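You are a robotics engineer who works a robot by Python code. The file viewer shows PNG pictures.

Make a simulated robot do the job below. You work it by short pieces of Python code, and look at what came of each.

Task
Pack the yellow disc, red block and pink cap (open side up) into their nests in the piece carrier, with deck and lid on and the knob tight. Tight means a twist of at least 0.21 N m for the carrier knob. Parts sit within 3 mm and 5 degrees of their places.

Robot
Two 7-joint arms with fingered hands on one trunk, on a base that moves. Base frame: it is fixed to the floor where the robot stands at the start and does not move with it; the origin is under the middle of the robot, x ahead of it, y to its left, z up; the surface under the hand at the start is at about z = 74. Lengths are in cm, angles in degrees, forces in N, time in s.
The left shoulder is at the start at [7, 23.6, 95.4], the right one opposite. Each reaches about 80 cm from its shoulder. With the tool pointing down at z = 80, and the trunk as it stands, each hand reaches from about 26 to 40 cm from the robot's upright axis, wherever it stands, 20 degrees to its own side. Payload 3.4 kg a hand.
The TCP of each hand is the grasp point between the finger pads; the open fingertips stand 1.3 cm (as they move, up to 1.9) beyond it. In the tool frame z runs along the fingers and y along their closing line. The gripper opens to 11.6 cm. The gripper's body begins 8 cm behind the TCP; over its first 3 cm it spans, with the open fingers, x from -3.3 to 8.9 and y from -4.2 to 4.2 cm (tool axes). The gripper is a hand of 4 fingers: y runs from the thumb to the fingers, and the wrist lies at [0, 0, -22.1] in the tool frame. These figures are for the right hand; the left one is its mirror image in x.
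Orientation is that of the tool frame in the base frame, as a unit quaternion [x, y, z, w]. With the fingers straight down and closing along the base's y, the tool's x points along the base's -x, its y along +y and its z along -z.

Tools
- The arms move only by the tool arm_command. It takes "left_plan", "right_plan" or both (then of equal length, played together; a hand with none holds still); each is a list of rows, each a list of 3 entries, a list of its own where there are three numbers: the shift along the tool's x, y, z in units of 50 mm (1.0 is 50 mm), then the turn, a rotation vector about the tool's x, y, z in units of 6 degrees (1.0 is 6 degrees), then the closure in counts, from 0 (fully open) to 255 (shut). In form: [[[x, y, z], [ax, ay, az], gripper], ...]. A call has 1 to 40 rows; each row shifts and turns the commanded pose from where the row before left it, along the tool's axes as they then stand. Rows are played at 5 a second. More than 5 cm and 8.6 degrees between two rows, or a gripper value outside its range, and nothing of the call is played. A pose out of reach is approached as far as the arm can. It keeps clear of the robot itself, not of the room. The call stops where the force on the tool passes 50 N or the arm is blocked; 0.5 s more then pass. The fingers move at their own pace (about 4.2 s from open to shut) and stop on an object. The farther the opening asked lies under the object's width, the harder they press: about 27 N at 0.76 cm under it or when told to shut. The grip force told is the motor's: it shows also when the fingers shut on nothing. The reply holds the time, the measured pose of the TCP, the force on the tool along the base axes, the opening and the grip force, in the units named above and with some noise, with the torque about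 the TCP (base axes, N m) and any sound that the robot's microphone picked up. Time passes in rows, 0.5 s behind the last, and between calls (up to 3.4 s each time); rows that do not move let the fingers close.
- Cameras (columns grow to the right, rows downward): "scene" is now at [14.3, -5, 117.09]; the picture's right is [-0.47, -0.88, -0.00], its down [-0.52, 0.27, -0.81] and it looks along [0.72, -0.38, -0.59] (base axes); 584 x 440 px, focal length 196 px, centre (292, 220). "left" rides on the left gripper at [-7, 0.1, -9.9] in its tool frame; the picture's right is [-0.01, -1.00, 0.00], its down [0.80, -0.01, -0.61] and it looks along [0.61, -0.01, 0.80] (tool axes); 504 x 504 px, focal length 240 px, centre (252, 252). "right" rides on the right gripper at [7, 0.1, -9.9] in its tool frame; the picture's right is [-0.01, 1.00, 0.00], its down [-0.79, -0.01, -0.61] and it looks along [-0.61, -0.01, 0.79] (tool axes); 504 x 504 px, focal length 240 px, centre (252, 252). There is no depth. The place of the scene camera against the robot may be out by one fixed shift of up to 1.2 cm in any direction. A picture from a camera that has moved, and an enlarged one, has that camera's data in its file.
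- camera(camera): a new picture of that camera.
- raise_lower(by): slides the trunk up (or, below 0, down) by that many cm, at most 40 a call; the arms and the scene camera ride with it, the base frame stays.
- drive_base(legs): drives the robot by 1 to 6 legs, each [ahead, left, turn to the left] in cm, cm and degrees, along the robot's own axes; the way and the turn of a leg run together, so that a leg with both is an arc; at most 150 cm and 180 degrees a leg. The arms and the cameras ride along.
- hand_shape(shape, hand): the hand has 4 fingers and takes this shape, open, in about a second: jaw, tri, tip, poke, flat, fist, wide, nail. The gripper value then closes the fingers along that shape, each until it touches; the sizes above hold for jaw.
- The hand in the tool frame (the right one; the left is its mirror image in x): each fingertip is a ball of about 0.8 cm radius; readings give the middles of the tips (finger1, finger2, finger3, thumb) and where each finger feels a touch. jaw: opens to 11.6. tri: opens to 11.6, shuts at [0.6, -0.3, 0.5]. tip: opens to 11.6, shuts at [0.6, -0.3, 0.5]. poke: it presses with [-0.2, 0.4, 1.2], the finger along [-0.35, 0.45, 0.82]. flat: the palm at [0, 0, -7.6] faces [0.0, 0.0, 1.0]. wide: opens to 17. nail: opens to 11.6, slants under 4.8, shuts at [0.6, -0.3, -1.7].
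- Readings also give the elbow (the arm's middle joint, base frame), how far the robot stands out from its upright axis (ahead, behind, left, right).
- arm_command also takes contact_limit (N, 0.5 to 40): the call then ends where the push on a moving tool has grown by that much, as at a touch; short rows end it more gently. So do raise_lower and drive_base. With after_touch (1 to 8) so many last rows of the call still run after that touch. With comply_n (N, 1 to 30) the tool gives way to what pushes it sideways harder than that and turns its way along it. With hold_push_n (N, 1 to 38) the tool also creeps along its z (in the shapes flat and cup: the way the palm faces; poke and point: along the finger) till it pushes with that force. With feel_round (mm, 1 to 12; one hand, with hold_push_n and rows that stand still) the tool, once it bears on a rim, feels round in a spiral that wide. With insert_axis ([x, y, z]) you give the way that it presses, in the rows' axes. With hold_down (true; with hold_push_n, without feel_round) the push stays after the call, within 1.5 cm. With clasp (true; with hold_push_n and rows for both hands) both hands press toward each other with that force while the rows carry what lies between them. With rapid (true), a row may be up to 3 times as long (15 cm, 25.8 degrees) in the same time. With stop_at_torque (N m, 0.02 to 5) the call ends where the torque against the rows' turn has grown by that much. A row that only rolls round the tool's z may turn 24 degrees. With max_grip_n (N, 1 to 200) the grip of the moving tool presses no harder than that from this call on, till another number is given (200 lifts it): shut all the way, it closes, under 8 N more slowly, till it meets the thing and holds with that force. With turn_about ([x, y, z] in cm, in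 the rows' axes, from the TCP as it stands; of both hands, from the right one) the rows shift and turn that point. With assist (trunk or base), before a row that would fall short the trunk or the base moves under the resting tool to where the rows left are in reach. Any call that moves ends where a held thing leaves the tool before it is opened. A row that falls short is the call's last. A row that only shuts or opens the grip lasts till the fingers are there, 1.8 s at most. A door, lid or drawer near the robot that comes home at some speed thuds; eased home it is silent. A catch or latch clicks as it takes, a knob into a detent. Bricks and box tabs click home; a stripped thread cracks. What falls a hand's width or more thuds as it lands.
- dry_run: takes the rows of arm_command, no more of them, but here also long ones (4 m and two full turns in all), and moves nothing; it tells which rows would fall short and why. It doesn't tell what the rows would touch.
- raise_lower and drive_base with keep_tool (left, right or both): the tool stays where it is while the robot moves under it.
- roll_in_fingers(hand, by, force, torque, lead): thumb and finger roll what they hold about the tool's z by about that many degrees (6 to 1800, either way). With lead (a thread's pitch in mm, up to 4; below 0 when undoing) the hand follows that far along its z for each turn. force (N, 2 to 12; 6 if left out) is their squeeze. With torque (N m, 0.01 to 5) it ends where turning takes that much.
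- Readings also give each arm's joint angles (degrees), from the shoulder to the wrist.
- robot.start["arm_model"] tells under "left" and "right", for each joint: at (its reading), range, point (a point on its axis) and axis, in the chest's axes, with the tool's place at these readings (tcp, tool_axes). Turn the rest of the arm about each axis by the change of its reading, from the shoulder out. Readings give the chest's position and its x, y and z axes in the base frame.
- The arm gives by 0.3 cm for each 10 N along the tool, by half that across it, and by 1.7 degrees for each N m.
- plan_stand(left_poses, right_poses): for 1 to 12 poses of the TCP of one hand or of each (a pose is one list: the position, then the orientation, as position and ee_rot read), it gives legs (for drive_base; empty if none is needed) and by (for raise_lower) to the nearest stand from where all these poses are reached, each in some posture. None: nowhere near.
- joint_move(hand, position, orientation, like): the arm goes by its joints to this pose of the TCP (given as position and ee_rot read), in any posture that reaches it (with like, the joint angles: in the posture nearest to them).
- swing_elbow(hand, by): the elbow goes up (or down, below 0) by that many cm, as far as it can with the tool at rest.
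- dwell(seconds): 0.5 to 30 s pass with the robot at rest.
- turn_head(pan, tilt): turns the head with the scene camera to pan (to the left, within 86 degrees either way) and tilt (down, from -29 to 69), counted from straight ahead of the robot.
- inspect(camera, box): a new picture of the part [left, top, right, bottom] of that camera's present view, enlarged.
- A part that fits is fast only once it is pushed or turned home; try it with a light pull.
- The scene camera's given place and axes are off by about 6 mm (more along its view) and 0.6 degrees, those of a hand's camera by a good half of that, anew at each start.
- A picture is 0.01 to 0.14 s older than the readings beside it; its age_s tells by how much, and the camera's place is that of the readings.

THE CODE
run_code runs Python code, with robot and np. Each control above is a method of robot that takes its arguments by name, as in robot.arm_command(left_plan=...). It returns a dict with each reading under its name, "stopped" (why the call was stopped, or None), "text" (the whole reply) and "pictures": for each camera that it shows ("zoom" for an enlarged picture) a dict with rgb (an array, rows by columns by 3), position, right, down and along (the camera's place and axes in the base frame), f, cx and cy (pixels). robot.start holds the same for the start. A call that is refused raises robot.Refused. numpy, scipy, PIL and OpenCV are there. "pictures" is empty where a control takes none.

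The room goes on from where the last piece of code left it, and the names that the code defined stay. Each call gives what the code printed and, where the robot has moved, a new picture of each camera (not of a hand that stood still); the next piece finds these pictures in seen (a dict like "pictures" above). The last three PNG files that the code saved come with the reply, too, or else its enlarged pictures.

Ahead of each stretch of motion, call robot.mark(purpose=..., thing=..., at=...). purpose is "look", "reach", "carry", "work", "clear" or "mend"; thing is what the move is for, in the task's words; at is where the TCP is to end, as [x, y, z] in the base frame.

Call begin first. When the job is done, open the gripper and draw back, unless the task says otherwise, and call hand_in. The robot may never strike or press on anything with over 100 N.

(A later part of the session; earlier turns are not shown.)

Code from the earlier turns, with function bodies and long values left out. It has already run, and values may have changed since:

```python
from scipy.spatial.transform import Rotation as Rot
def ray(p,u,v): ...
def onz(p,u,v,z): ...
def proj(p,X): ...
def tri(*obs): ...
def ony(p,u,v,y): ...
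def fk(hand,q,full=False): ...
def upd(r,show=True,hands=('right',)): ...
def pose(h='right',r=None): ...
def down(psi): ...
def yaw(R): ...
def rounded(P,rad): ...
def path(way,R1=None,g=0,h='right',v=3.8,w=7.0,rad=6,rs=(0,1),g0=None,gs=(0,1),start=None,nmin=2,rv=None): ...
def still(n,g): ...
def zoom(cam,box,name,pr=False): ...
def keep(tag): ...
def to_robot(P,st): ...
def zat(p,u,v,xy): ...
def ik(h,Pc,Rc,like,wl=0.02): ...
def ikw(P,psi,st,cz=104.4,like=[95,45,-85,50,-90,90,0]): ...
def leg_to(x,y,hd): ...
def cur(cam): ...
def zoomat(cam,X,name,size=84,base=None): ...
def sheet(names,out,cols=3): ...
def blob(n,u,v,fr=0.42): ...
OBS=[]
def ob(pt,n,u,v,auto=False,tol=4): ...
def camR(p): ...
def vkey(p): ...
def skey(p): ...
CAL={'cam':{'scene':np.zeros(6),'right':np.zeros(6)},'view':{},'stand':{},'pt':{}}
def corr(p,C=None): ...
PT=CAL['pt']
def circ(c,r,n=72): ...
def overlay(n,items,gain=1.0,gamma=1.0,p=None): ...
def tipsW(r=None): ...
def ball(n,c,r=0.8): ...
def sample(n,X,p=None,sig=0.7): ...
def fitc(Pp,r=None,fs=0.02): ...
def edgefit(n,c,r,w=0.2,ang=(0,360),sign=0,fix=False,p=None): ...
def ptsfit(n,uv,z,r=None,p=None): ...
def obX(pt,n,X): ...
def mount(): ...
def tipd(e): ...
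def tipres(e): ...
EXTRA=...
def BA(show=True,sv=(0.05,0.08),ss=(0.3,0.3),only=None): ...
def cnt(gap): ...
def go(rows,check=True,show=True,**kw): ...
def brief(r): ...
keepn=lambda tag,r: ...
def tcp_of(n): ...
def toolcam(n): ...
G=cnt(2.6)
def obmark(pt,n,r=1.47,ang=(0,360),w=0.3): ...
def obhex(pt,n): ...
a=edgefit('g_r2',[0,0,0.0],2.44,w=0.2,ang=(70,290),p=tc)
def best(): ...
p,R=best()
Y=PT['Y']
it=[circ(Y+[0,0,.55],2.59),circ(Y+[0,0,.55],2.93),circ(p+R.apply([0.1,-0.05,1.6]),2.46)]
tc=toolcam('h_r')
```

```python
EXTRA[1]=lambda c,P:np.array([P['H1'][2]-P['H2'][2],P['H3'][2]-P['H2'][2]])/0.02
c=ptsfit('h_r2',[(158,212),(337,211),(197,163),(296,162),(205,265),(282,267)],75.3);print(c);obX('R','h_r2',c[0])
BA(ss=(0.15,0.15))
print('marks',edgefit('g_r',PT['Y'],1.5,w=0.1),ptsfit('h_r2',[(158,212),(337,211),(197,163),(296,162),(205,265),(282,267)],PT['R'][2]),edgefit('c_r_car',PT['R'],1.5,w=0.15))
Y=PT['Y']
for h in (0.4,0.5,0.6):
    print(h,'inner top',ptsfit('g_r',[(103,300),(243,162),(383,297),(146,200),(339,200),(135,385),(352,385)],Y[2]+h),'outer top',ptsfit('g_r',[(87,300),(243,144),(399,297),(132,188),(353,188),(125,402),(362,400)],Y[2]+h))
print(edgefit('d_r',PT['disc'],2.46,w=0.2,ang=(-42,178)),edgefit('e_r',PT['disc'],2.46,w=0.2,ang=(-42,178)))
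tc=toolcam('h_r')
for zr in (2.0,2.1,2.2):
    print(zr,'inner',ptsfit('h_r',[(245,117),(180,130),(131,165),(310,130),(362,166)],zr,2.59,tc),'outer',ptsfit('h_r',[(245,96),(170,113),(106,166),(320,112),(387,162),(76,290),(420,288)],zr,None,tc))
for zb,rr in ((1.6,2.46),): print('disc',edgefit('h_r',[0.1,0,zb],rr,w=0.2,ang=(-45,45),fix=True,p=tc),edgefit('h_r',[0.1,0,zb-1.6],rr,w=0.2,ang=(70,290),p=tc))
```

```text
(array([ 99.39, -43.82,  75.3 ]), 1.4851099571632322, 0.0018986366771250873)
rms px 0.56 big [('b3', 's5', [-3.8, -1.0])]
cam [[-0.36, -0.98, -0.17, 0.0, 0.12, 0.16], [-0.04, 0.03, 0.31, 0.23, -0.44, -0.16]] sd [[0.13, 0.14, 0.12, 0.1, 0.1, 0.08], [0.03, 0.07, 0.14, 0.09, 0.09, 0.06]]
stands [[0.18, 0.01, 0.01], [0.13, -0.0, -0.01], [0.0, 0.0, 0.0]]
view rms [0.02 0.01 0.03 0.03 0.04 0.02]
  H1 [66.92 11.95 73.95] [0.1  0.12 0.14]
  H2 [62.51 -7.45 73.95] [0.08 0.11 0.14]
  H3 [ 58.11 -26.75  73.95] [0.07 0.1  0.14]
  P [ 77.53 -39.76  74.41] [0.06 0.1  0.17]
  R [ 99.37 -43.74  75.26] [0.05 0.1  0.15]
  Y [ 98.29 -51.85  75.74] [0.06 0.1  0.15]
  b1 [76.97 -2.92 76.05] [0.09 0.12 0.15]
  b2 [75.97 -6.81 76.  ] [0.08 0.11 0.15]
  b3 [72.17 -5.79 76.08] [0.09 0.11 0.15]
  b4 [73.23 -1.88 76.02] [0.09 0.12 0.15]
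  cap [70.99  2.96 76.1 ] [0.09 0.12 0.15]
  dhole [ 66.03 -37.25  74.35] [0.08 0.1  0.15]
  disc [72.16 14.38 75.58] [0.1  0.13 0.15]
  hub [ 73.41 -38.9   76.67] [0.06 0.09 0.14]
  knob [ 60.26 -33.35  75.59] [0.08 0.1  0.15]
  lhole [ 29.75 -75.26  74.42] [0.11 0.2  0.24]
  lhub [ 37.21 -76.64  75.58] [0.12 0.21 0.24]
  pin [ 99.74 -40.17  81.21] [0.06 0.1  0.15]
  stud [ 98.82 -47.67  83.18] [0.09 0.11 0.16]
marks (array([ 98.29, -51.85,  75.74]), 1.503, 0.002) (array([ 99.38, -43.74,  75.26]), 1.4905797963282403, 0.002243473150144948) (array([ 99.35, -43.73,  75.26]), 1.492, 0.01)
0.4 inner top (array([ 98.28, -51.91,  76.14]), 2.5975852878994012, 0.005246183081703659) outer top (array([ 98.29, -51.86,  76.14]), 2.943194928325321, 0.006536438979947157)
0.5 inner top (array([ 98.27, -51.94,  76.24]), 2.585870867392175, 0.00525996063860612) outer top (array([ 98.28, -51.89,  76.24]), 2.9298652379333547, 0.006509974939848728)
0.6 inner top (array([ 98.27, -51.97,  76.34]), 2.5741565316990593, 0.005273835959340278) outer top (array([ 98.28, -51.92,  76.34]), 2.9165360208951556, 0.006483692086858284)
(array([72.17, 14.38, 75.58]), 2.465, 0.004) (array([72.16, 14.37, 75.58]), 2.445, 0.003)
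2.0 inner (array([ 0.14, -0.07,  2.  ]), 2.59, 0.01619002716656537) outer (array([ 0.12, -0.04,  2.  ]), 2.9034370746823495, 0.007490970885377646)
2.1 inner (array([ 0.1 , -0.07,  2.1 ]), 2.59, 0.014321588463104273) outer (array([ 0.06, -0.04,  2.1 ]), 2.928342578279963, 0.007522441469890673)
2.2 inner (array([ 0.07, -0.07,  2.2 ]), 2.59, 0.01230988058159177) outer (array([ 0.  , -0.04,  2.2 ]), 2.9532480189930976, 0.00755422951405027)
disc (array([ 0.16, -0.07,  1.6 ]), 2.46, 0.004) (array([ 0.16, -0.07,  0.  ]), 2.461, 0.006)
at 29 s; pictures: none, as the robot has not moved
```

```python
def trow(d,g,turn=(0,0,0)): return [[float(x)/5 for x in d],[float(a)/6 for a in turn],int(g)]
rows=[trow([-0.07,0.01,0.25],G)]+[trow([0,0,0.2],G)]*2+[trow([0,0,0.1],G)]*6
r=go(rows,contact_limit=3)
print(best()[0]);zoom('right',[180,140,330,290],'i_r');zoom('scene',[335,195,432,268],'i_s')
sheet([overlay('i_r',[],gamma=0.55),overlay('i_s',[],gamma=0.7)],'o1')
```

```text
t 30.6 stop stopped in row 7 (right hand): the force on the tool changed by as much as was asked; the commanded pose now lies on the row's line, as far along as the tool got p [ 98.16 -51.61  77.71] yaw -98.2 lean [ 0.15 -0.17] F [0.1, -0.1, 0.4] T [0.03, -0.02, 0.03] gap 3.46 grip 14.2
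   tips [[1.87, 2.23, 0.43], [-1.9, 2.19, 0.42], [-1.93, -2.28, 0.4], [1.85, -2.47, 0.37]] q [77.5, 70.4, -80.6, 53.4, 87.9, -85.5, -158.0] chest [27.13, -24.15, 104.54]
    right_touch [[1.58, 1.93, 0.42], [-1.49, 1.77, 0.42], [-1.55, -1.9, 0.37], [1.52, -1.98, 0.43]]
    right joints allow a turn about the tool's z of [330.0, -10.0]
    stopped in row 7 (right hand) the force on the tool changed by as much as was asked; the commanded pose now lies on the row's line, as far along as the tool got
[ 98.25 -51.51  77.73]
at 31 s; pictures: scene, right, i_r.png, i_s.png, o1.png
```

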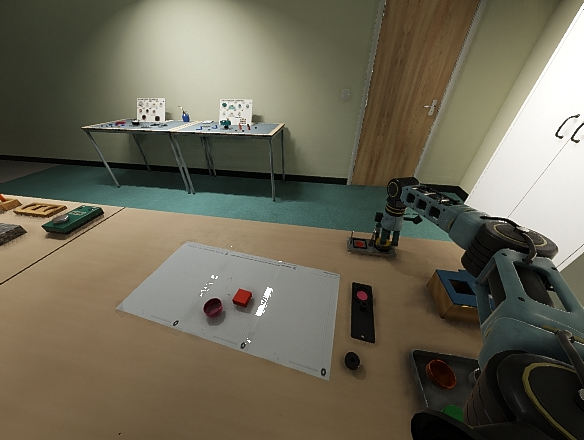

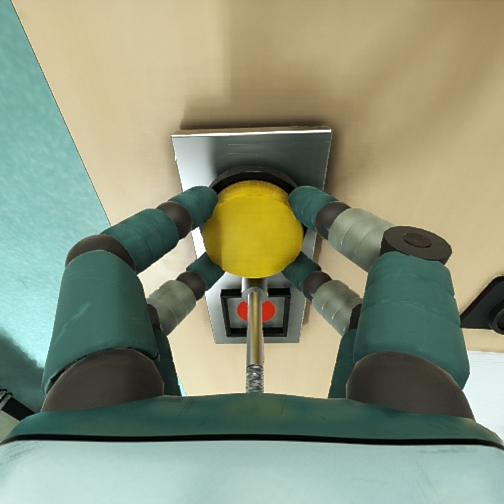

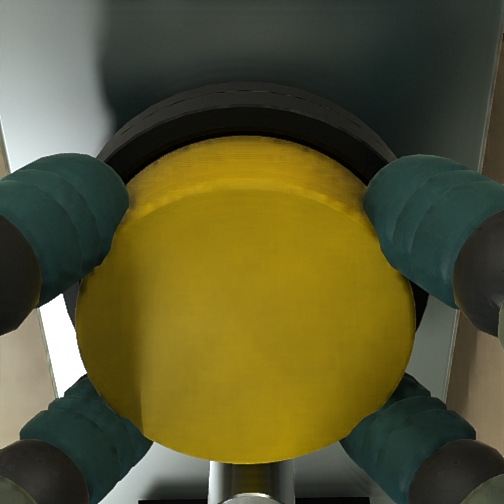

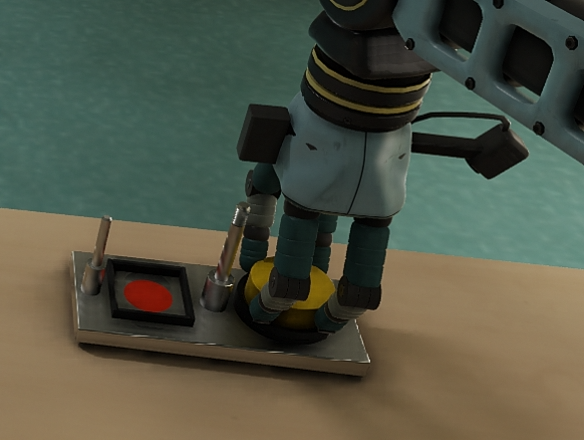

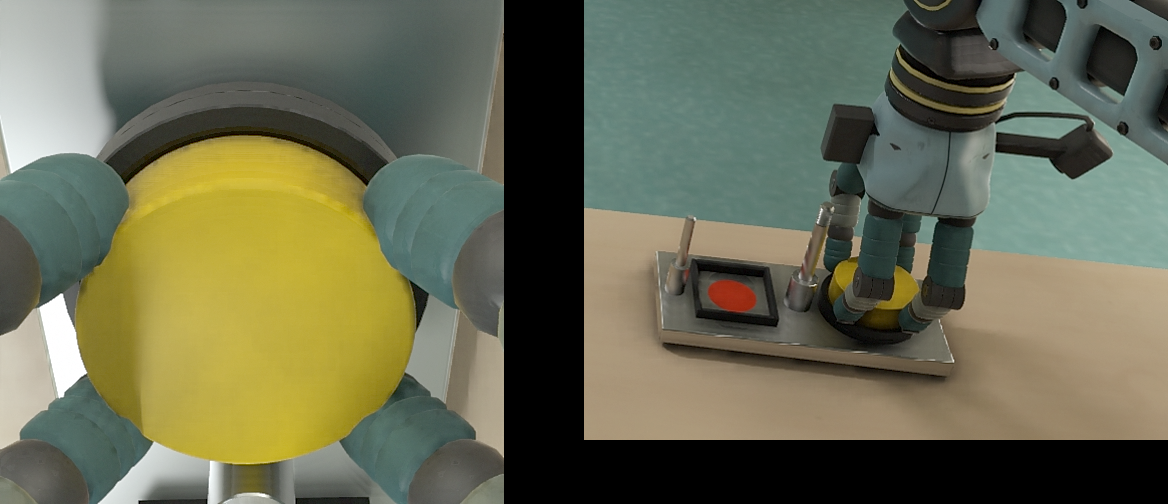

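```python
tc=toolcam('i_r')
o=ptsfit('i_r',[(245,106),(170,121),(108,167),(320,121),(387,166),(65,296),(430,296)],1.45,None,tc);print(o)
if np.hypot(o[0][0]-0.16,o[0][1]+0.07)<0.13:
    robot.mark(purpose='clear',thing='yellow disc',at=[98.2,-51.7,88])
    r=go(still(2,cnt(4.2))+still(2,cnt(5.4)))
    zoom('right',[180,150,330,300],'j_r');zoom('scene',[335,195,432,268],'j_s')
    sheet([overlay('j_r',[],gamma=0.55),overlay('j_s',[],gamma=0.7)],'o1')
    print(edgefit('j_r',Y+[0,0,1.6],2.46,w=0.25,ang=(-28,192)))
```

```text
(array([ 0.13, -0.04,  1.45]), 2.9404310155937616, 0.012721126213851353)
t 32.3 stop None p [ 98.12 -51.62  77.68] yaw -98.2 lean [-0.01 -0.16] F [-0.8, 0.1, 0.4] T [0.0, 0.02, -0.03] gap 5.33 grip 0.1
   tips [[1.89, 3.5, 0.57], [-1.88, 3.51, 0.56], [-1.88, -3.4, 0.46], [1.86, -3.46, 0.4]] q [77.4, 70.3, -80.6, 53.1, 87.9, -85.4, -158.2] chest [27.13, -24.15, 104.55]
    right_mean force [-0.05, -0.09, 0.06]
    right joints allow a turn about the tool's z of [330.0, -10.0]
(array([ 98.27, -51.94,  77.34]), 2.437, 0.006)
at 32 s; pictures: scene, right, j_r.png, j_s.png, o1.png
```

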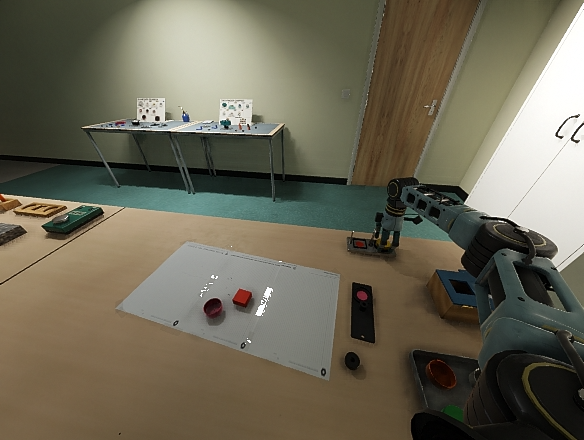

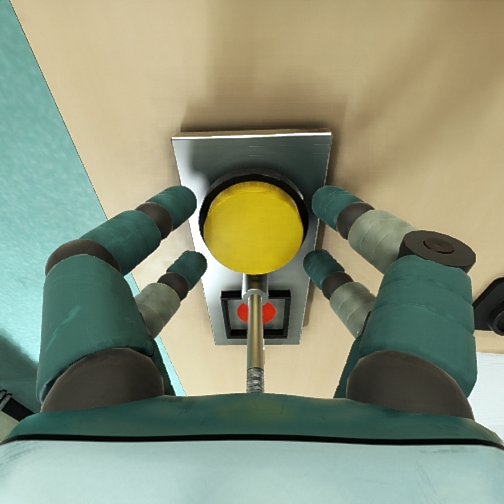

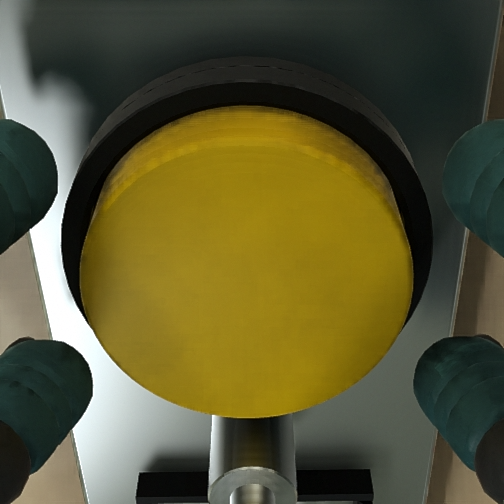

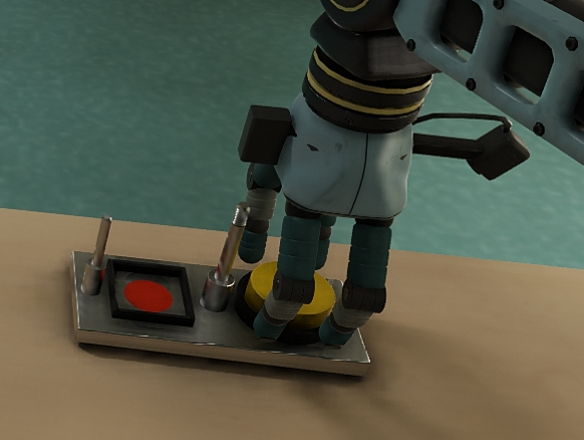

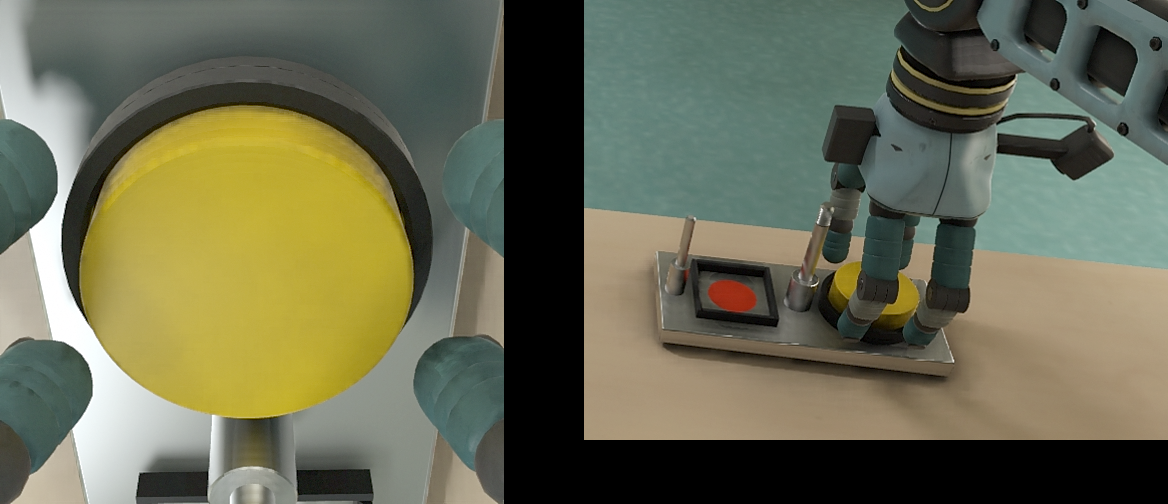

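```python
o=corr('h_r2')
for z in (75.85,76.05,76.2):
    C=np.array([onz(o,u,v,z) for u,v in [(82,143),(409,138),(391,335),(110,338)]]);print(z,C.mean(0),[np.linalg.norm(C[i]-C[i-1]).round(2) for i in range(4)],[np.degrees(np.arctan2(*(C[i]-C[i-1])[1::-1])).round(1) for i in range(4)],np.linalg.norm(onz(o,100,153,z)-onz(o,390,148,z)))
print('carrier yaw',np.degrees(np.arctan2(*(PT['pin']-PT['Y'])[1::-1])))
Bc=np.mean([PT[k] for k in('b1','b2','b3','b4')],0)
robot.mark(purpose='reach',thing='red block',at=[Bc[0],Bc[1],76.0])
s=best()
r=go(path([[s[0][0],s[0][1],88.5],[Bc[0]+3,Bc[1]-6,87],[Bc[0],Bc[1],81]],down(-105),cnt(5.8),start=s,rad=4,rs=(0.2,0.9)))
zoom('right',[195,130,315,250],'k_r')
sheet([overlay('k_r',[PT[k] for k in('b1','b2','b3','b4')],gamma=0.8)],'o1')
```

```text
75.85 [ 99.38 -43.67  75.85] [np.float64(4.89), np.float64(4.91), np.float64(4.89), np.float64(4.94)] [np.float64(-97.4), np.float64(173.0), np.float64(82.9), np.float64(-7.0)] 4.386641419088561
76.05 [ 99.35 -43.91  76.05] [np.float64(4.81), np.float64(4.83), np.float64(4.81), np.float64(4.86)] [np.float64(-97.4), np.float64(173.0), np.float64(82.9), np.float64(-7.0)] 4.314455061187892
76.2 [ 99.32 -44.1   76.2 ] [np.float64(4.75), np.float64(4.77), np.float64(4.75), np.float64(4.8)] [np.float64(-97.4), np.float64(173.0), np.float64(82.9), np.float64(-7.0)] 4.260315292762397
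carrier yaw 82.93772726432222
t 37.3 stop None p [74.31 -4.4  81.08] yaw -104.7 lean [0.09 0.07] F [1.0, 0.3, -0.3] T [-0.01, -0.05, -0.02] gap 5.76 grip 0.1
   tips [[1.93, 3.71, 0.52], [-1.88, 3.73, 0.52], [-1.93, -3.72, 0.49], [1.81, -3.71, 0.51]] q [83.0, 24.5, -82.5, 85.2, 83.2, -93.9, -74.3] chest [27.07, -23.99, 104.41]
    right joints allow a turn about the tool's z of [250.0, -90.0]
at 37 s; pictures: scene, right, k_r.png, o1.png
```

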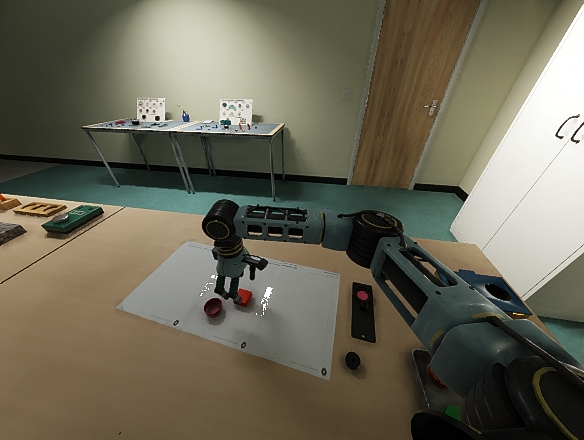

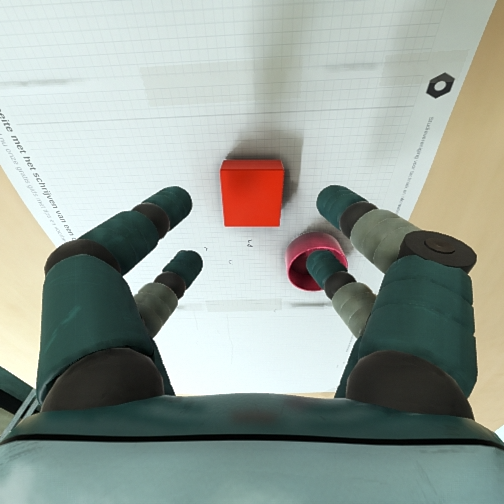

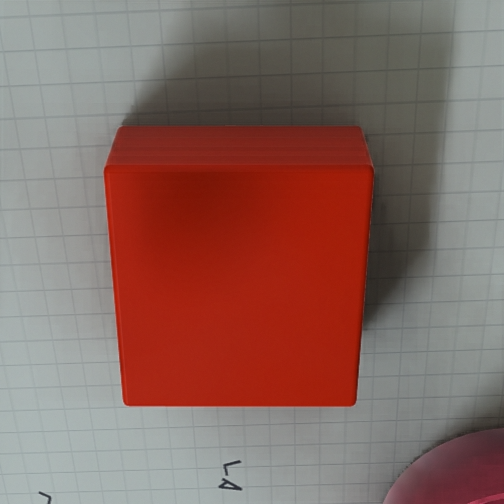

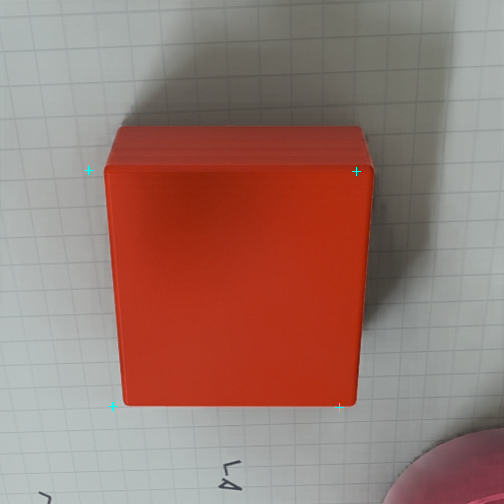

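```python
keep('K')
zoom('right',[400,45,484,129],'k_r2');zoom('right',[275,220,360,305],'k_r3')
obhex('H2','k_r2') 
print(proj(corr('k_r2'),PT['H2']),OBS[-1])
def quad(p,uv,z):
    C=np.array([onz(p,u,v,z) for u,v in uv]);a=np.array([np.degrees(np.arctan2(*(C[i]-C[i-1])[1::-1])) for i in range(4)])
    return C.mean(0),np.array([np.linalg.norm(C[i]-C[i-1]) for i in range(4)]),(a+45)%90-45
uv=[(104,165),(374,165),(357,406),(122,406)]
print(best()[0],tcp_of('k_r')[0],yaw(best()[1]))
print(quad(corr('k_r'),uv,76.0))
for z in (4.9,5.0,5.1): print(quad(toolcam('k_r'),uv,z),onz(toolcam('k_r'),240,126,z+2.0),onz(toolcam('k_r'),240,165,z))
sheet([overlay('k_r2',[PT['H2']]),overlay('k_r3',[circ(PT['cap'],2.45)])],'o1')
```

```text
blob off H2 k_r2 241.2 245.0 2794
[212.92 252.2 ] ('H2', 'k_r2', np.float64(212.92376153006785), np.float64(252.20185184679178))
[74.22 -4.36 81.12] [74.19 -4.34 81.14] -104.6602019261326
(array([74.35, -4.32, 76.  ]), array([4.1 , 3.95, 4.09, 4.02]), array([-15.58, -15.11, -14.66, -15.02]))
(array([ 0.06, -0.16,  4.9 ]), array([4.03, 3.89, 4.03, 3.95]), array([0.93, 0.43, 0.02, 0.3 ])) [ 2.04 -0.14  6.9 ] [ 2.07 -0.12  4.9 ]
(array([ 0.01, -0.16,  5.  ]), array([4.06, 3.92, 4.05, 3.98]), array([0.93, 0.43, 0.02, 0.3 ])) [ 2.01 -0.14  7.  ] [ 2.04 -0.13  5.  ]
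(array([-0.04, -0.16,  5.1 ]), array([4.09, 3.94, 4.08, 4.01]), array([0.93, 0.43, 0.02, 0.3 ])) [ 1.98 -0.14  7.1 ] [ 2.   -0.13  5.1 ]
at 37 s; pictures: k_r2.png, k_r3.png, o1.png
```

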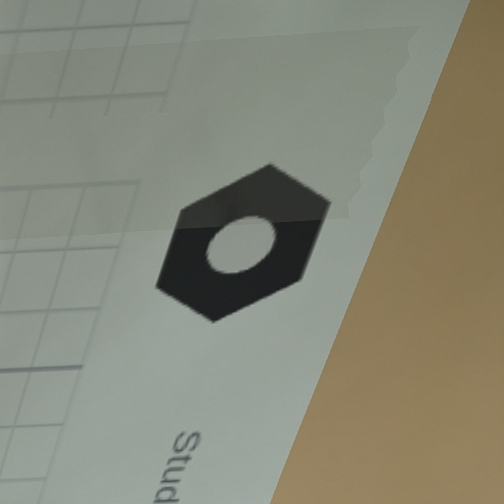

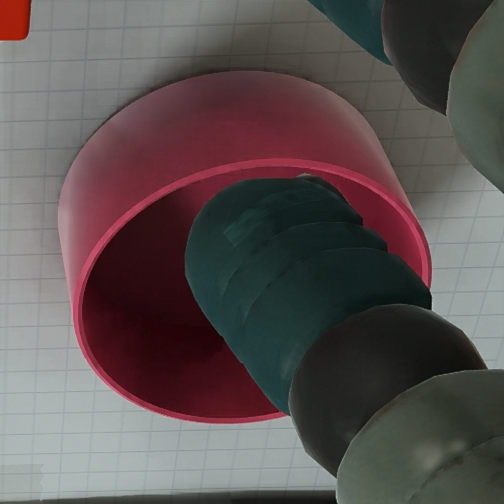

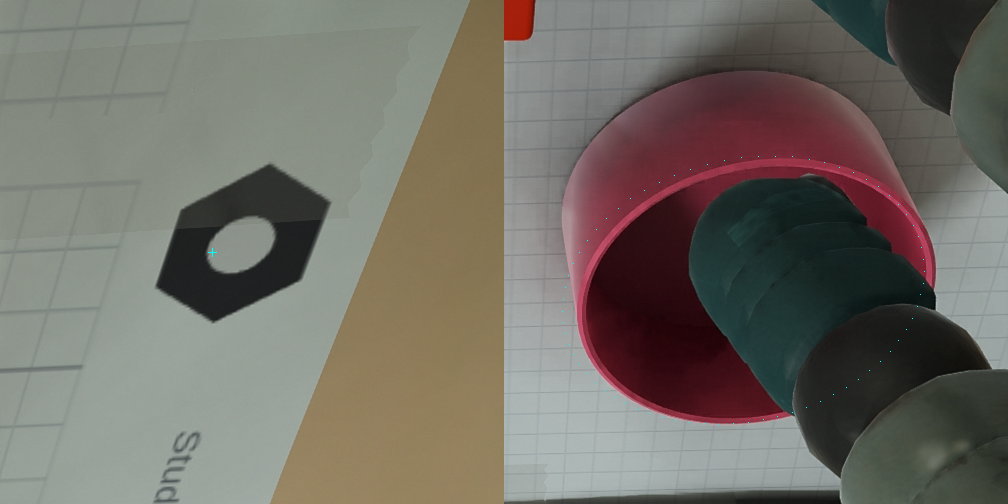

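```python
ob('H2','k_r2',241.2,245.0)
def tpath(way,g,turn=0,**kw):
    I=Rot.identity()
    return path(way,Rot.from_rotvec(np.radians([0,0,turn] if np.ndim(turn)==0 else turn)),g,start=(np.zeros(3),I),**kw)
G=cnt(2.9)
r=go(tpath([[-0.1,-0.13,2.5],[-0.1,-0.13,5.1]],cnt(5.2),turn=0.3,v=1.5)+still(5,G),max_grip_n=14)
zoom('right',[180,160,330,310],'l_r')
```

```text
t 41.0 stop None p [74.49 -4.35 76.01] yaw -105.0 lean [-0.11 -0.23] F [0.2, 0.5, -0.3] T [0.0, -0.02, 0.01] gap 3.64 grip 14.0
   tips [[1.87, 2.51, 0.49], [-1.92, 2.52, 0.4], [-1.84, -2.53, 0.41], [1.73, -2.64, 0.38]] q [79.0, 24.0, -86.1, 83.1, 80.1, -88.2, -75.0] chest [27.16, -24.05, 104.56]
    right_mean force [-0.2, 0.08, 0.11]
    right_touch [[1.8, 2.02, 0.3], [-1.85, 1.99, 0.36], [-1.88, -2.02, 0.39], [1.86, -2.03, 0.48]]
    right joints allow a turn about the tool's z of [250.0, -90.0]
at 41 s; pictures: scene, right, l_r.png
```

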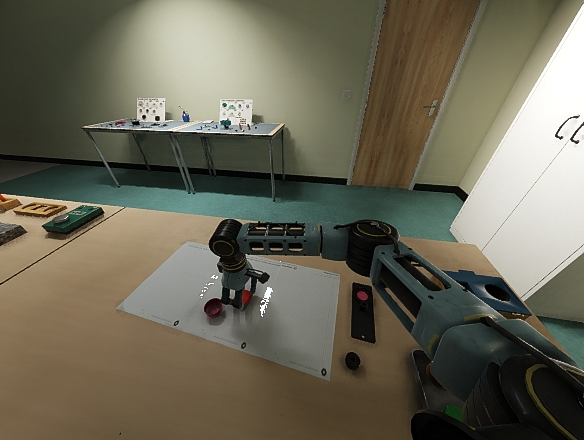

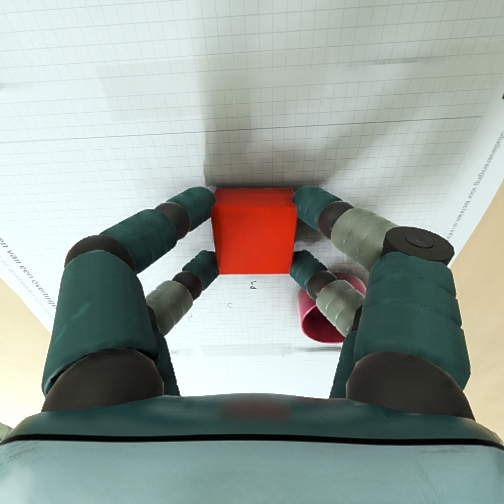

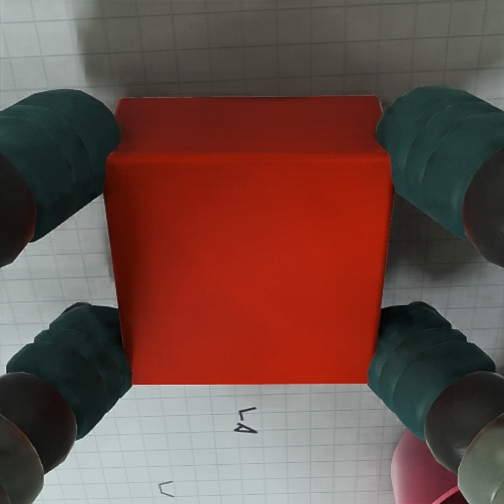

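```python
print(quad(toolcam('l_r'),[(101,154),(396,153),(367,384),(131,385)],-0.03))
Rn=np.array([99.37,-43.72,75.26])
robot.mark(purpose='carry',thing='red block',at=[99.37,-43.7,77.3])
s=best()
r=go(path([s[0]+[0,0,8],[Rn[0],Rn[1]+0.08,87.5],[Rn[0],Rn[1]+0.08,79.4]],down(-97.1),G,start=s,rad=4,rs=(0.15,0.8),v=3.2))
zoom('right',[175,140,335,300],'m_r');zoom('scene',[325,195,422,268],'m_s')
def rect(c,a,b,ang,n=30):
    t=np.linspace(-1,1,n);o=np.ones(n);Pp=np.r_[np.c_[t*a,o*b],np.c_[t*a,-o*b],np.c_[o*a,t*b],np.c_[-o*a,t*b]]
    return np.array(c)+Rot.from_euler('z',ang,degrees=True).apply(np.c_[Pp,np.zeros(len(Pp))])
it=[rect(Rn+[0,0,.63],2.45,2.45,82.9)]
sheet([overlay('m_r',[],gamma=0.55),overlay('m_r',it,gamma=0.55),overlay('m_s',[],gamma=0.7)],'o1')
```

```text
(array([ 0.04, -0.02, -0.03]), array([4.1 , 3.87, 4.08, 3.82]), array([-0.17,  0.14,  0.54, -0.17]))
t 46.8 stop None p [ 99.41 -43.71  79.33] yaw -97.3 lean [0.26 0.23] F [0.2, -0.1, -0.2] T [0.0, -0.03, 0.01] gap 3.64 grip 14.2
   tips [[1.87, 2.51, 0.49], [-1.92, 2.52, 0.4], [-1.84, -2.53, 0.41], [1.73, -2.64, 0.38]] q [81.0, 62.3, -80.7, 53.7, 85.9, -88.2, -150.6] chest [27.08, -24.04, 104.55]
    right_touch [[1.89, 2.01, 0.46], [-1.89, 2.05, 0.38], [-1.86, -1.95, 0.44], [1.73, -1.97, 0.47]]
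    right joints allow a turn about the tool's z of [320.0, -20.0]
at 47 s; pictures: scene, right, m_r.png, m_s.png, o1.png
```

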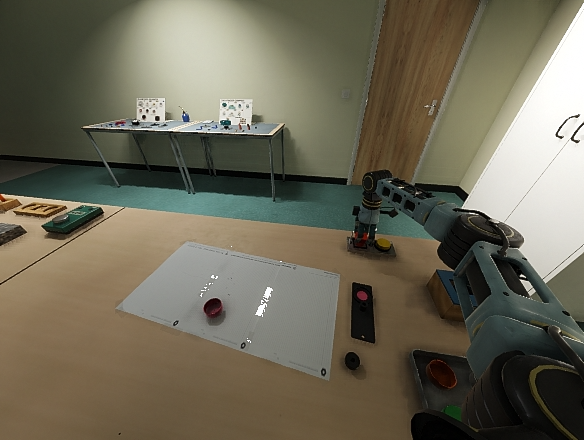

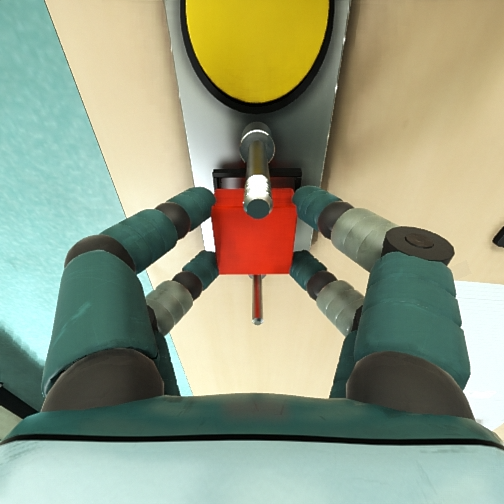

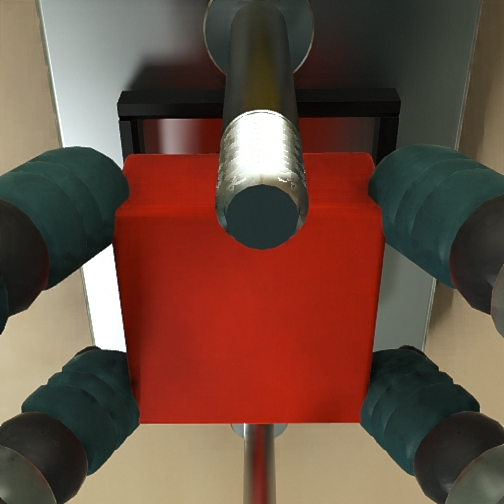

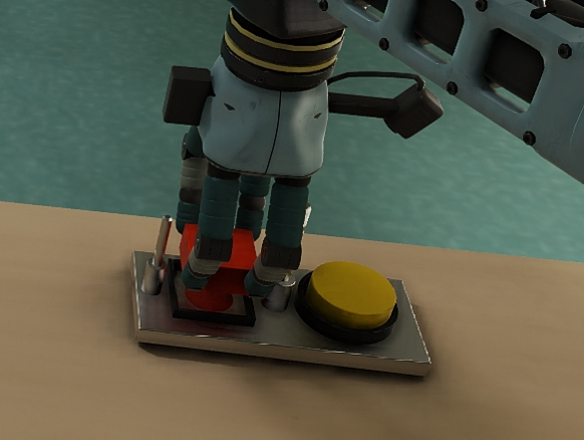

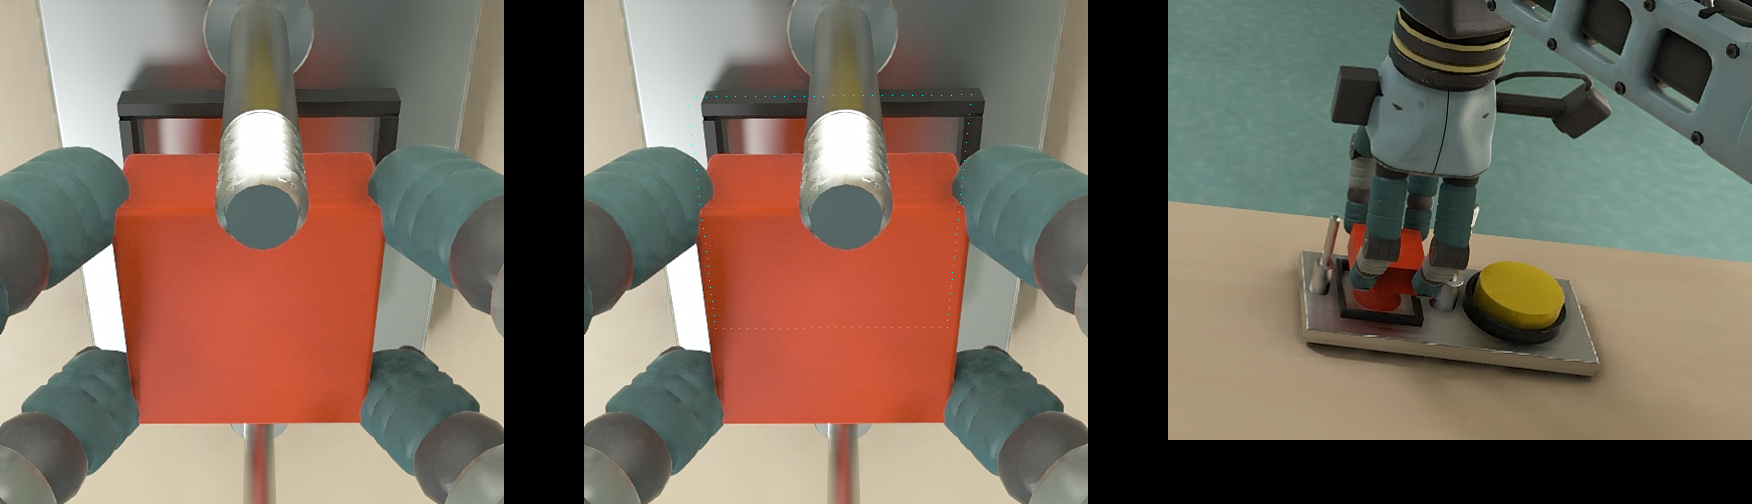

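```python
keep('M')
tc=toolcam('m_r');print(best()[0])
for z in (3.3,3.45,3.6):
    a,b=onz(tc,117,104,z),onz(tc,401,101,z);i1,i2=onz(tc,132,119,z),onz(tc,382,117,z)
    print(z,a,b,'w',np.linalg.norm(a-b).round(2),'centre',(a+b)/2-[np.linalg.norm(a-b)/2,0,0],'inner',i1,i2)
a,b=onz(tc,126,155,1.97),onz(tc,373,153,1.97);print('block bottom',a,b,'far top',onz(tc,140,423,-0.03),onz(tc,361,422,-0.03))
zoom('right',[215,115,300,225],'m_r2');zoom('right',[216,255,300,339],'m_r3');zoom('right',[170,0,345,175],'m_r4')
sheet([overlay(n,[],gamma=0.7) for n in('m_r2','m_r3','m_r4')],'o1')
```

```text
[ 99.33 -43.68  79.29]
3.3 [ 2.41 -2.29  3.3 ] [2.42 2.61 3.3 ] w 4.89 centre [-0.03  0.16  3.3 ] inner [ 2.14 -2.05  3.3 ] [2.14 2.31 3.3 ]
3.45 [ 2.35 -2.31  3.45] [2.37 2.64 3.45] w 4.95 centre [-0.11  0.16  3.45] inner [ 2.09 -2.08  3.45] [2.09 2.34 3.45]
3.6 [ 2.3  -2.34  3.6 ] [2.32 2.67 3.6 ] w 5.01 centre [-0.19  0.16  3.6 ] inner [ 2.03 -2.1   3.6 ] [2.04 2.36 3.6 ]
block bottom [ 2.03 -2.    1.97] [2.04 1.99 1.97] far top [-1.99 -1.91 -0.03] [-1.98  1.9  -0.03]
at 47 s; pictures: m_r3.png, m_r4.png, o1.png
```

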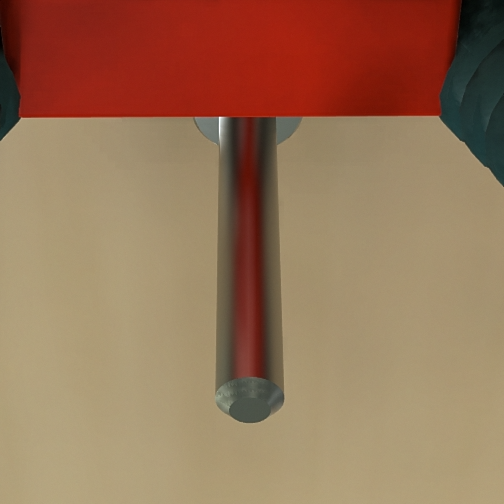

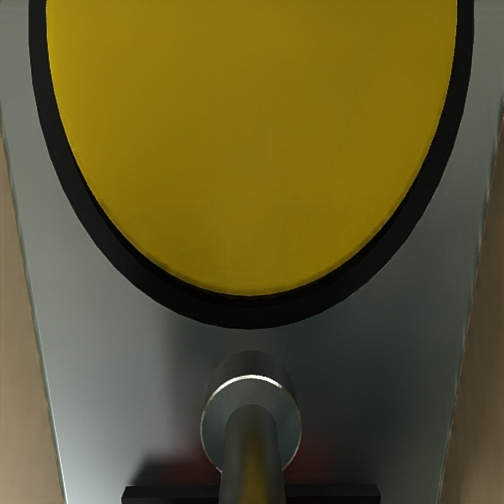

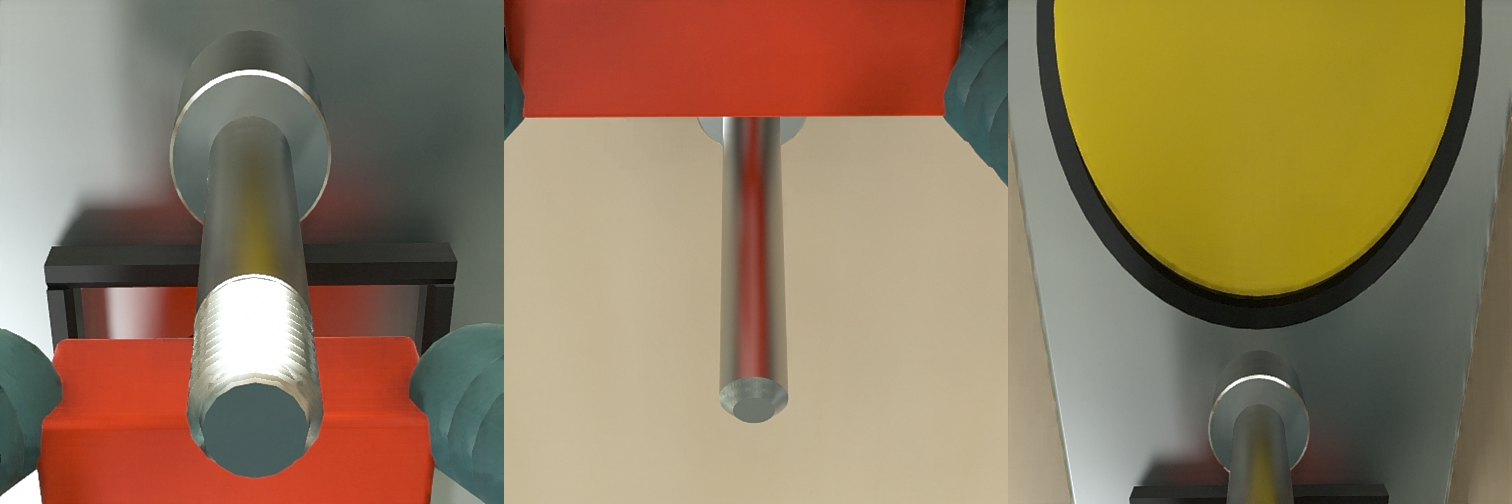

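```python
rows=[trow([-0.04,0.08,0.3],G),trow([-0.04,0.07,0.45],G),trow([0,0,0.35],G),trow([0,0,0.25],G),trow([0,0,0.2],G)]+[trow([0,0,0.12],G)]*7
r=go(rows,contact_limit=3)
print(best()[0]);zoom('right',[175,140,335,300],'n_r');zoom('scene',[325,195,422,268],'n_s')
sheet([overlay('n_r',[],gamma=0.55),overlay('n_s',[],gamma=0.7)],'o1')
```

```text
t 49.7 stop stopped in row 12 (right hand): the force on the tool changed by as much as was asked; the commanded pose now lies on the row's line, as far along as the tool got p [ 99.27 -43.61  77.48] yaw -97.3 lean [0.25 0.07] F [-0.8, -1.0, 0.4] T [-0.02, -0.01, 0.0] gap 3.68 grip 14.1
   tips [[1.87, 2.51, 0.49], [-1.92, 2.52, 0.4], [-1.84, -2.53, 0.41], [1.73, -2.64, 0.38]] q [78.5, 61.9, -80.5, 53.5, 86.1, -85.8, -150.6] chest [27.07, -24.06, 104.55]
    right_touch [[1.91, 1.96, 0.42], [-1.88, 1.97, 0.42], [-1.86, -2.09, 0.46], [1.81, -2.0, 0.44]]
    right joints allow a turn about the tool's z of [320.0, -20.0]
    stopped in row 12 (right hand) the force on the tool changed by as much as was asked; the commanded pose now lies on the row's line, as far along as the tool got
[ 99.27 -43.59  77.41]
at 50 s; pictures: scene, right, n_r.png, n_s.png, o1.png
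```

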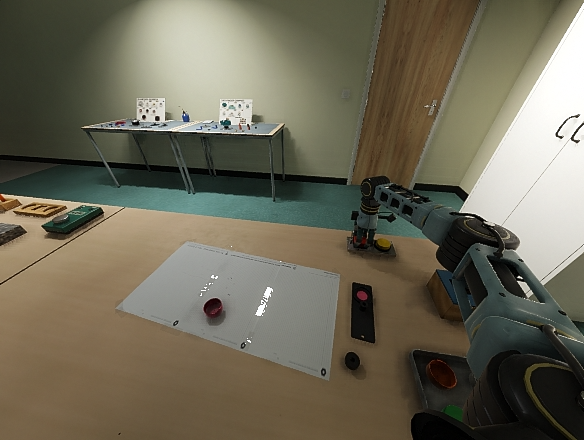

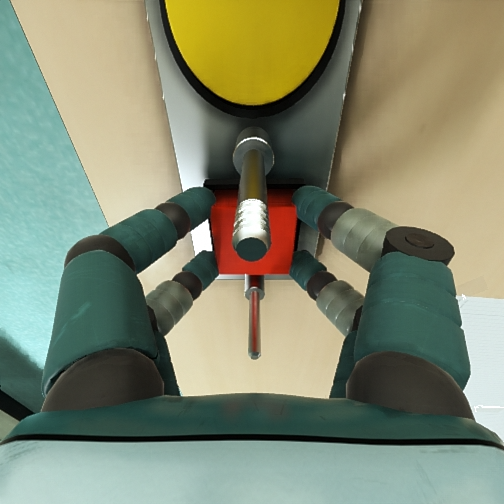

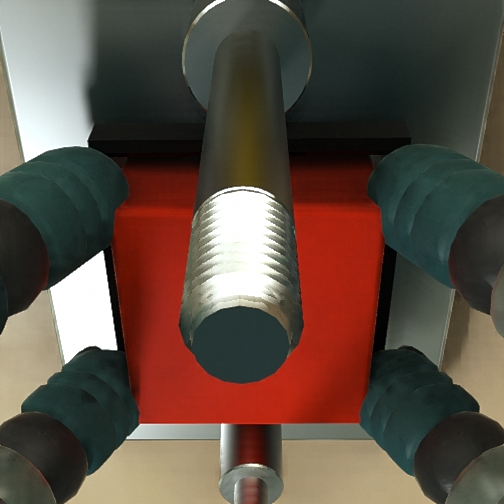

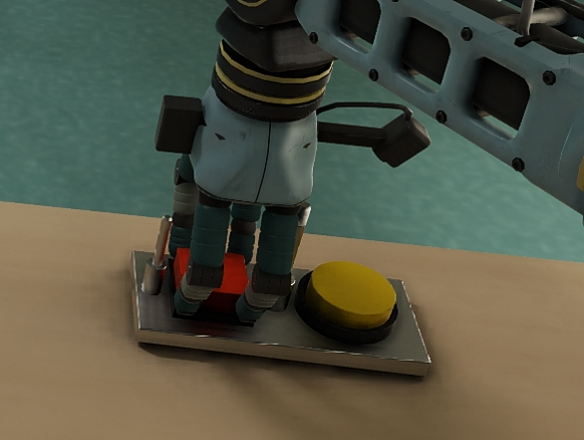

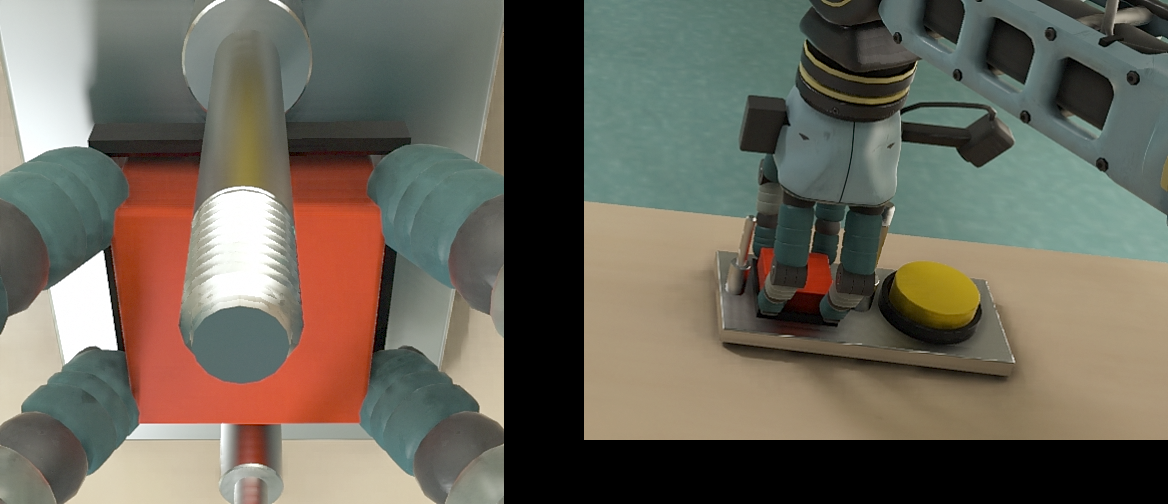

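```python
for a in [('stud','n_r',241,344.5),('stud','m_r2',255,429.5),('sh','m_r2',250.5,155),('sh','n_r',247,62),('sh','h_r2',242.5,141),('sh','s3',279,197),('sh','r3',242,258),('sh','c_r_car',227,306),('pin','m_r3',250,409),('psh','n_r',251,486),('psh','s3',105,226),('psh','c_r_car',406,416),('psh','r3',420,270)]: ob(*a)
BA(sv=(0.12,0.1),ss=(0.15,0.15))
def rad(n,uv,z): return ptsfit(n,uv,z)
print('stud top r',rad('n_r',[(191,344),(291,344),(241,306),(241,383)],PT['stud'][2]),'thread r',np.linalg.norm(onz(corr('n_r'),179,328,PT['stud'][2]-.15)-onz(corr('n_r'),303,328,PT['stud'][2]-.15))/2)
print('pin r',np.linalg.norm(onz(corr('m_r3'),216,400,PT['pin'][2]-.12)-onz(corr('m_r3'),284,400,PT['pin'][2]-.12))/2,'shoulder',np.linalg.norm(onz(corr('n_r'),182,62,PT['sh'][2])-onz(corr('n_r'),312,62,PT['sh'][2]))/2)
print('hub',edgefit('c_r_deck',PT['hub'],1.0,w=0.15),edgefit('c_r_deck',PT['hub'],0.5,w=0.15),'hole',edgefit('g_s3',PT['dhole'],0.4,w=0.15),'pink ring',edgefit('c_r_deck',PT['P']+[0,0,.6],2.55,w=0.15))
robot.mark(purpose='clear',thing='red block',at=[99.3,-43.6,86.5])
s=best()
hub=PT['hub'];print(np.degrees(np.arctan2(*(PT['dhole']-hub)[1::-1])))
rows=still(2,cnt(4.4))+still(1,cnt(5.2))+path([[s[0][0],s[0][1],88.3],[hub[0]+3,hub[1]-0.5,87],[hub[0]+0.4,hub[1]-0.1,82]],down(167.4),cnt(5.2),start=s,rad=3.5,rs=(0.27,1))
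print(len(rows));r=go(rows)
zoom('scene',[335,215,408,270],'o_s')
```

```text
rms px 0.52 big [('b3', 's5', [-3.8, -1.0])]
cam [[-0.37, -0.98, -0.19, 0.01, 0.11, 0.13], [-0.03, 0.03, 0.32, 0.19, -0.45, -0.17]] sd [[0.15, 0.17, 0.16, 0.12, 0.12, 0.09], [0.03, 0.07, 0.15, 0.1, 0.1, 0.07]]
stands [[0.09, -0.01, 0.05], [0.04, -0.01, 0.02], [0.0, 0.0, 0.0]]
view rms [0.06 0.03 0.05 0.03 0.03 0.02]
  H1 [66.82 11.97 73.97] [0.11 0.14 0.15]
  H2 [62.43 -7.44 73.96] [0.09 0.12 0.15]
  H3 [ 58.04 -26.74  73.96] [0.09 0.11 0.15]
  P [ 77.48 -39.73  74.44] [0.08 0.11 0.18]
  R [ 99.27 -43.68  75.31] [0.07 0.12 0.16]
  Y [ 98.25 -51.81  75.77] [0.08 0.12 0.16]
  b1 [76.88 -2.89 76.06] [0.09 0.13 0.16]
  b2 [75.89 -6.78 76.02] [0.09 0.12 0.16]
  b3 [72.09 -5.77 76.09] [0.09 0.12 0.16]
  b4 [73.15 -1.86 76.03] [0.09 0.13 0.16]
  cap [70.9   2.98 76.11] [0.1  0.13 0.16]
  dhole [ 65.97 -37.23  74.39] [0.09 0.11 0.16]
  disc [72.05 14.39 75.6 ] [0.1  0.14 0.16]
  hub [ 73.36 -38.87  76.71] [0.08 0.11 0.15]
  knob [ 60.19 -33.33  75.62] [0.09 0.11 0.16]
  lhole [ 29.72 -75.23  74.48] [0.14 0.24 0.26]
  lhub [ 37.18 -76.62  75.63] [0.15 0.25 0.27]
  pin [ 99.68 -40.12  81.25] [0.07 0.12 0.15]
  psh [ 99.7  -40.1   77.43] [0.07 0.12 0.15]
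  sh [ 98.76 -47.66  77.47] [0.07 0.11 0.15]
  stud [ 98.76 -47.61  83.22] [0.07 0.12 0.15]
stud top r (array([ 98.77, -47.6 ,  83.22]), 0.3067426974010403, 0.0062121257755357595) thread r 0.3966245638645505
pin r 0.2957941614939678 shoulder 0.7983462927516983
hub (array([ 73.39, -38.85,  76.71]), 0.988, 0.008) (array([ 73.38, -38.87,  76.71]), 0.487, 0.008) hole (array([ 65.95, -37.24,  74.39]), 0.345, 0.011) pink ring (array([ 77.5 , -39.78,  75.04]), 2.559, 0.013)
167.45838363592696
23
t 55.4 stop None p [ 73.57 -38.89  81.9 ] yaw 167.7 lean [0.24 0.09] F [-0.1, 1.0, 0.1] T [0.0, -0.04, -0.05] gap 5.21 grip 0.0
   tips [[1.9, 3.37, 0.37], [-1.85, 3.3, 0.36], [-1.88, -3.45, 0.36], [1.82, -3.37, 0.42]] q [78.0, 100.0, -79.1, 133.1, 90.7, -87.7, -13.6] chest [27.03, -24.16, 104.27]
    right joints allow a turn about the tool's z of [180.0, -150.0]
at 55 s; pictures: scene, right, o_s.png
```

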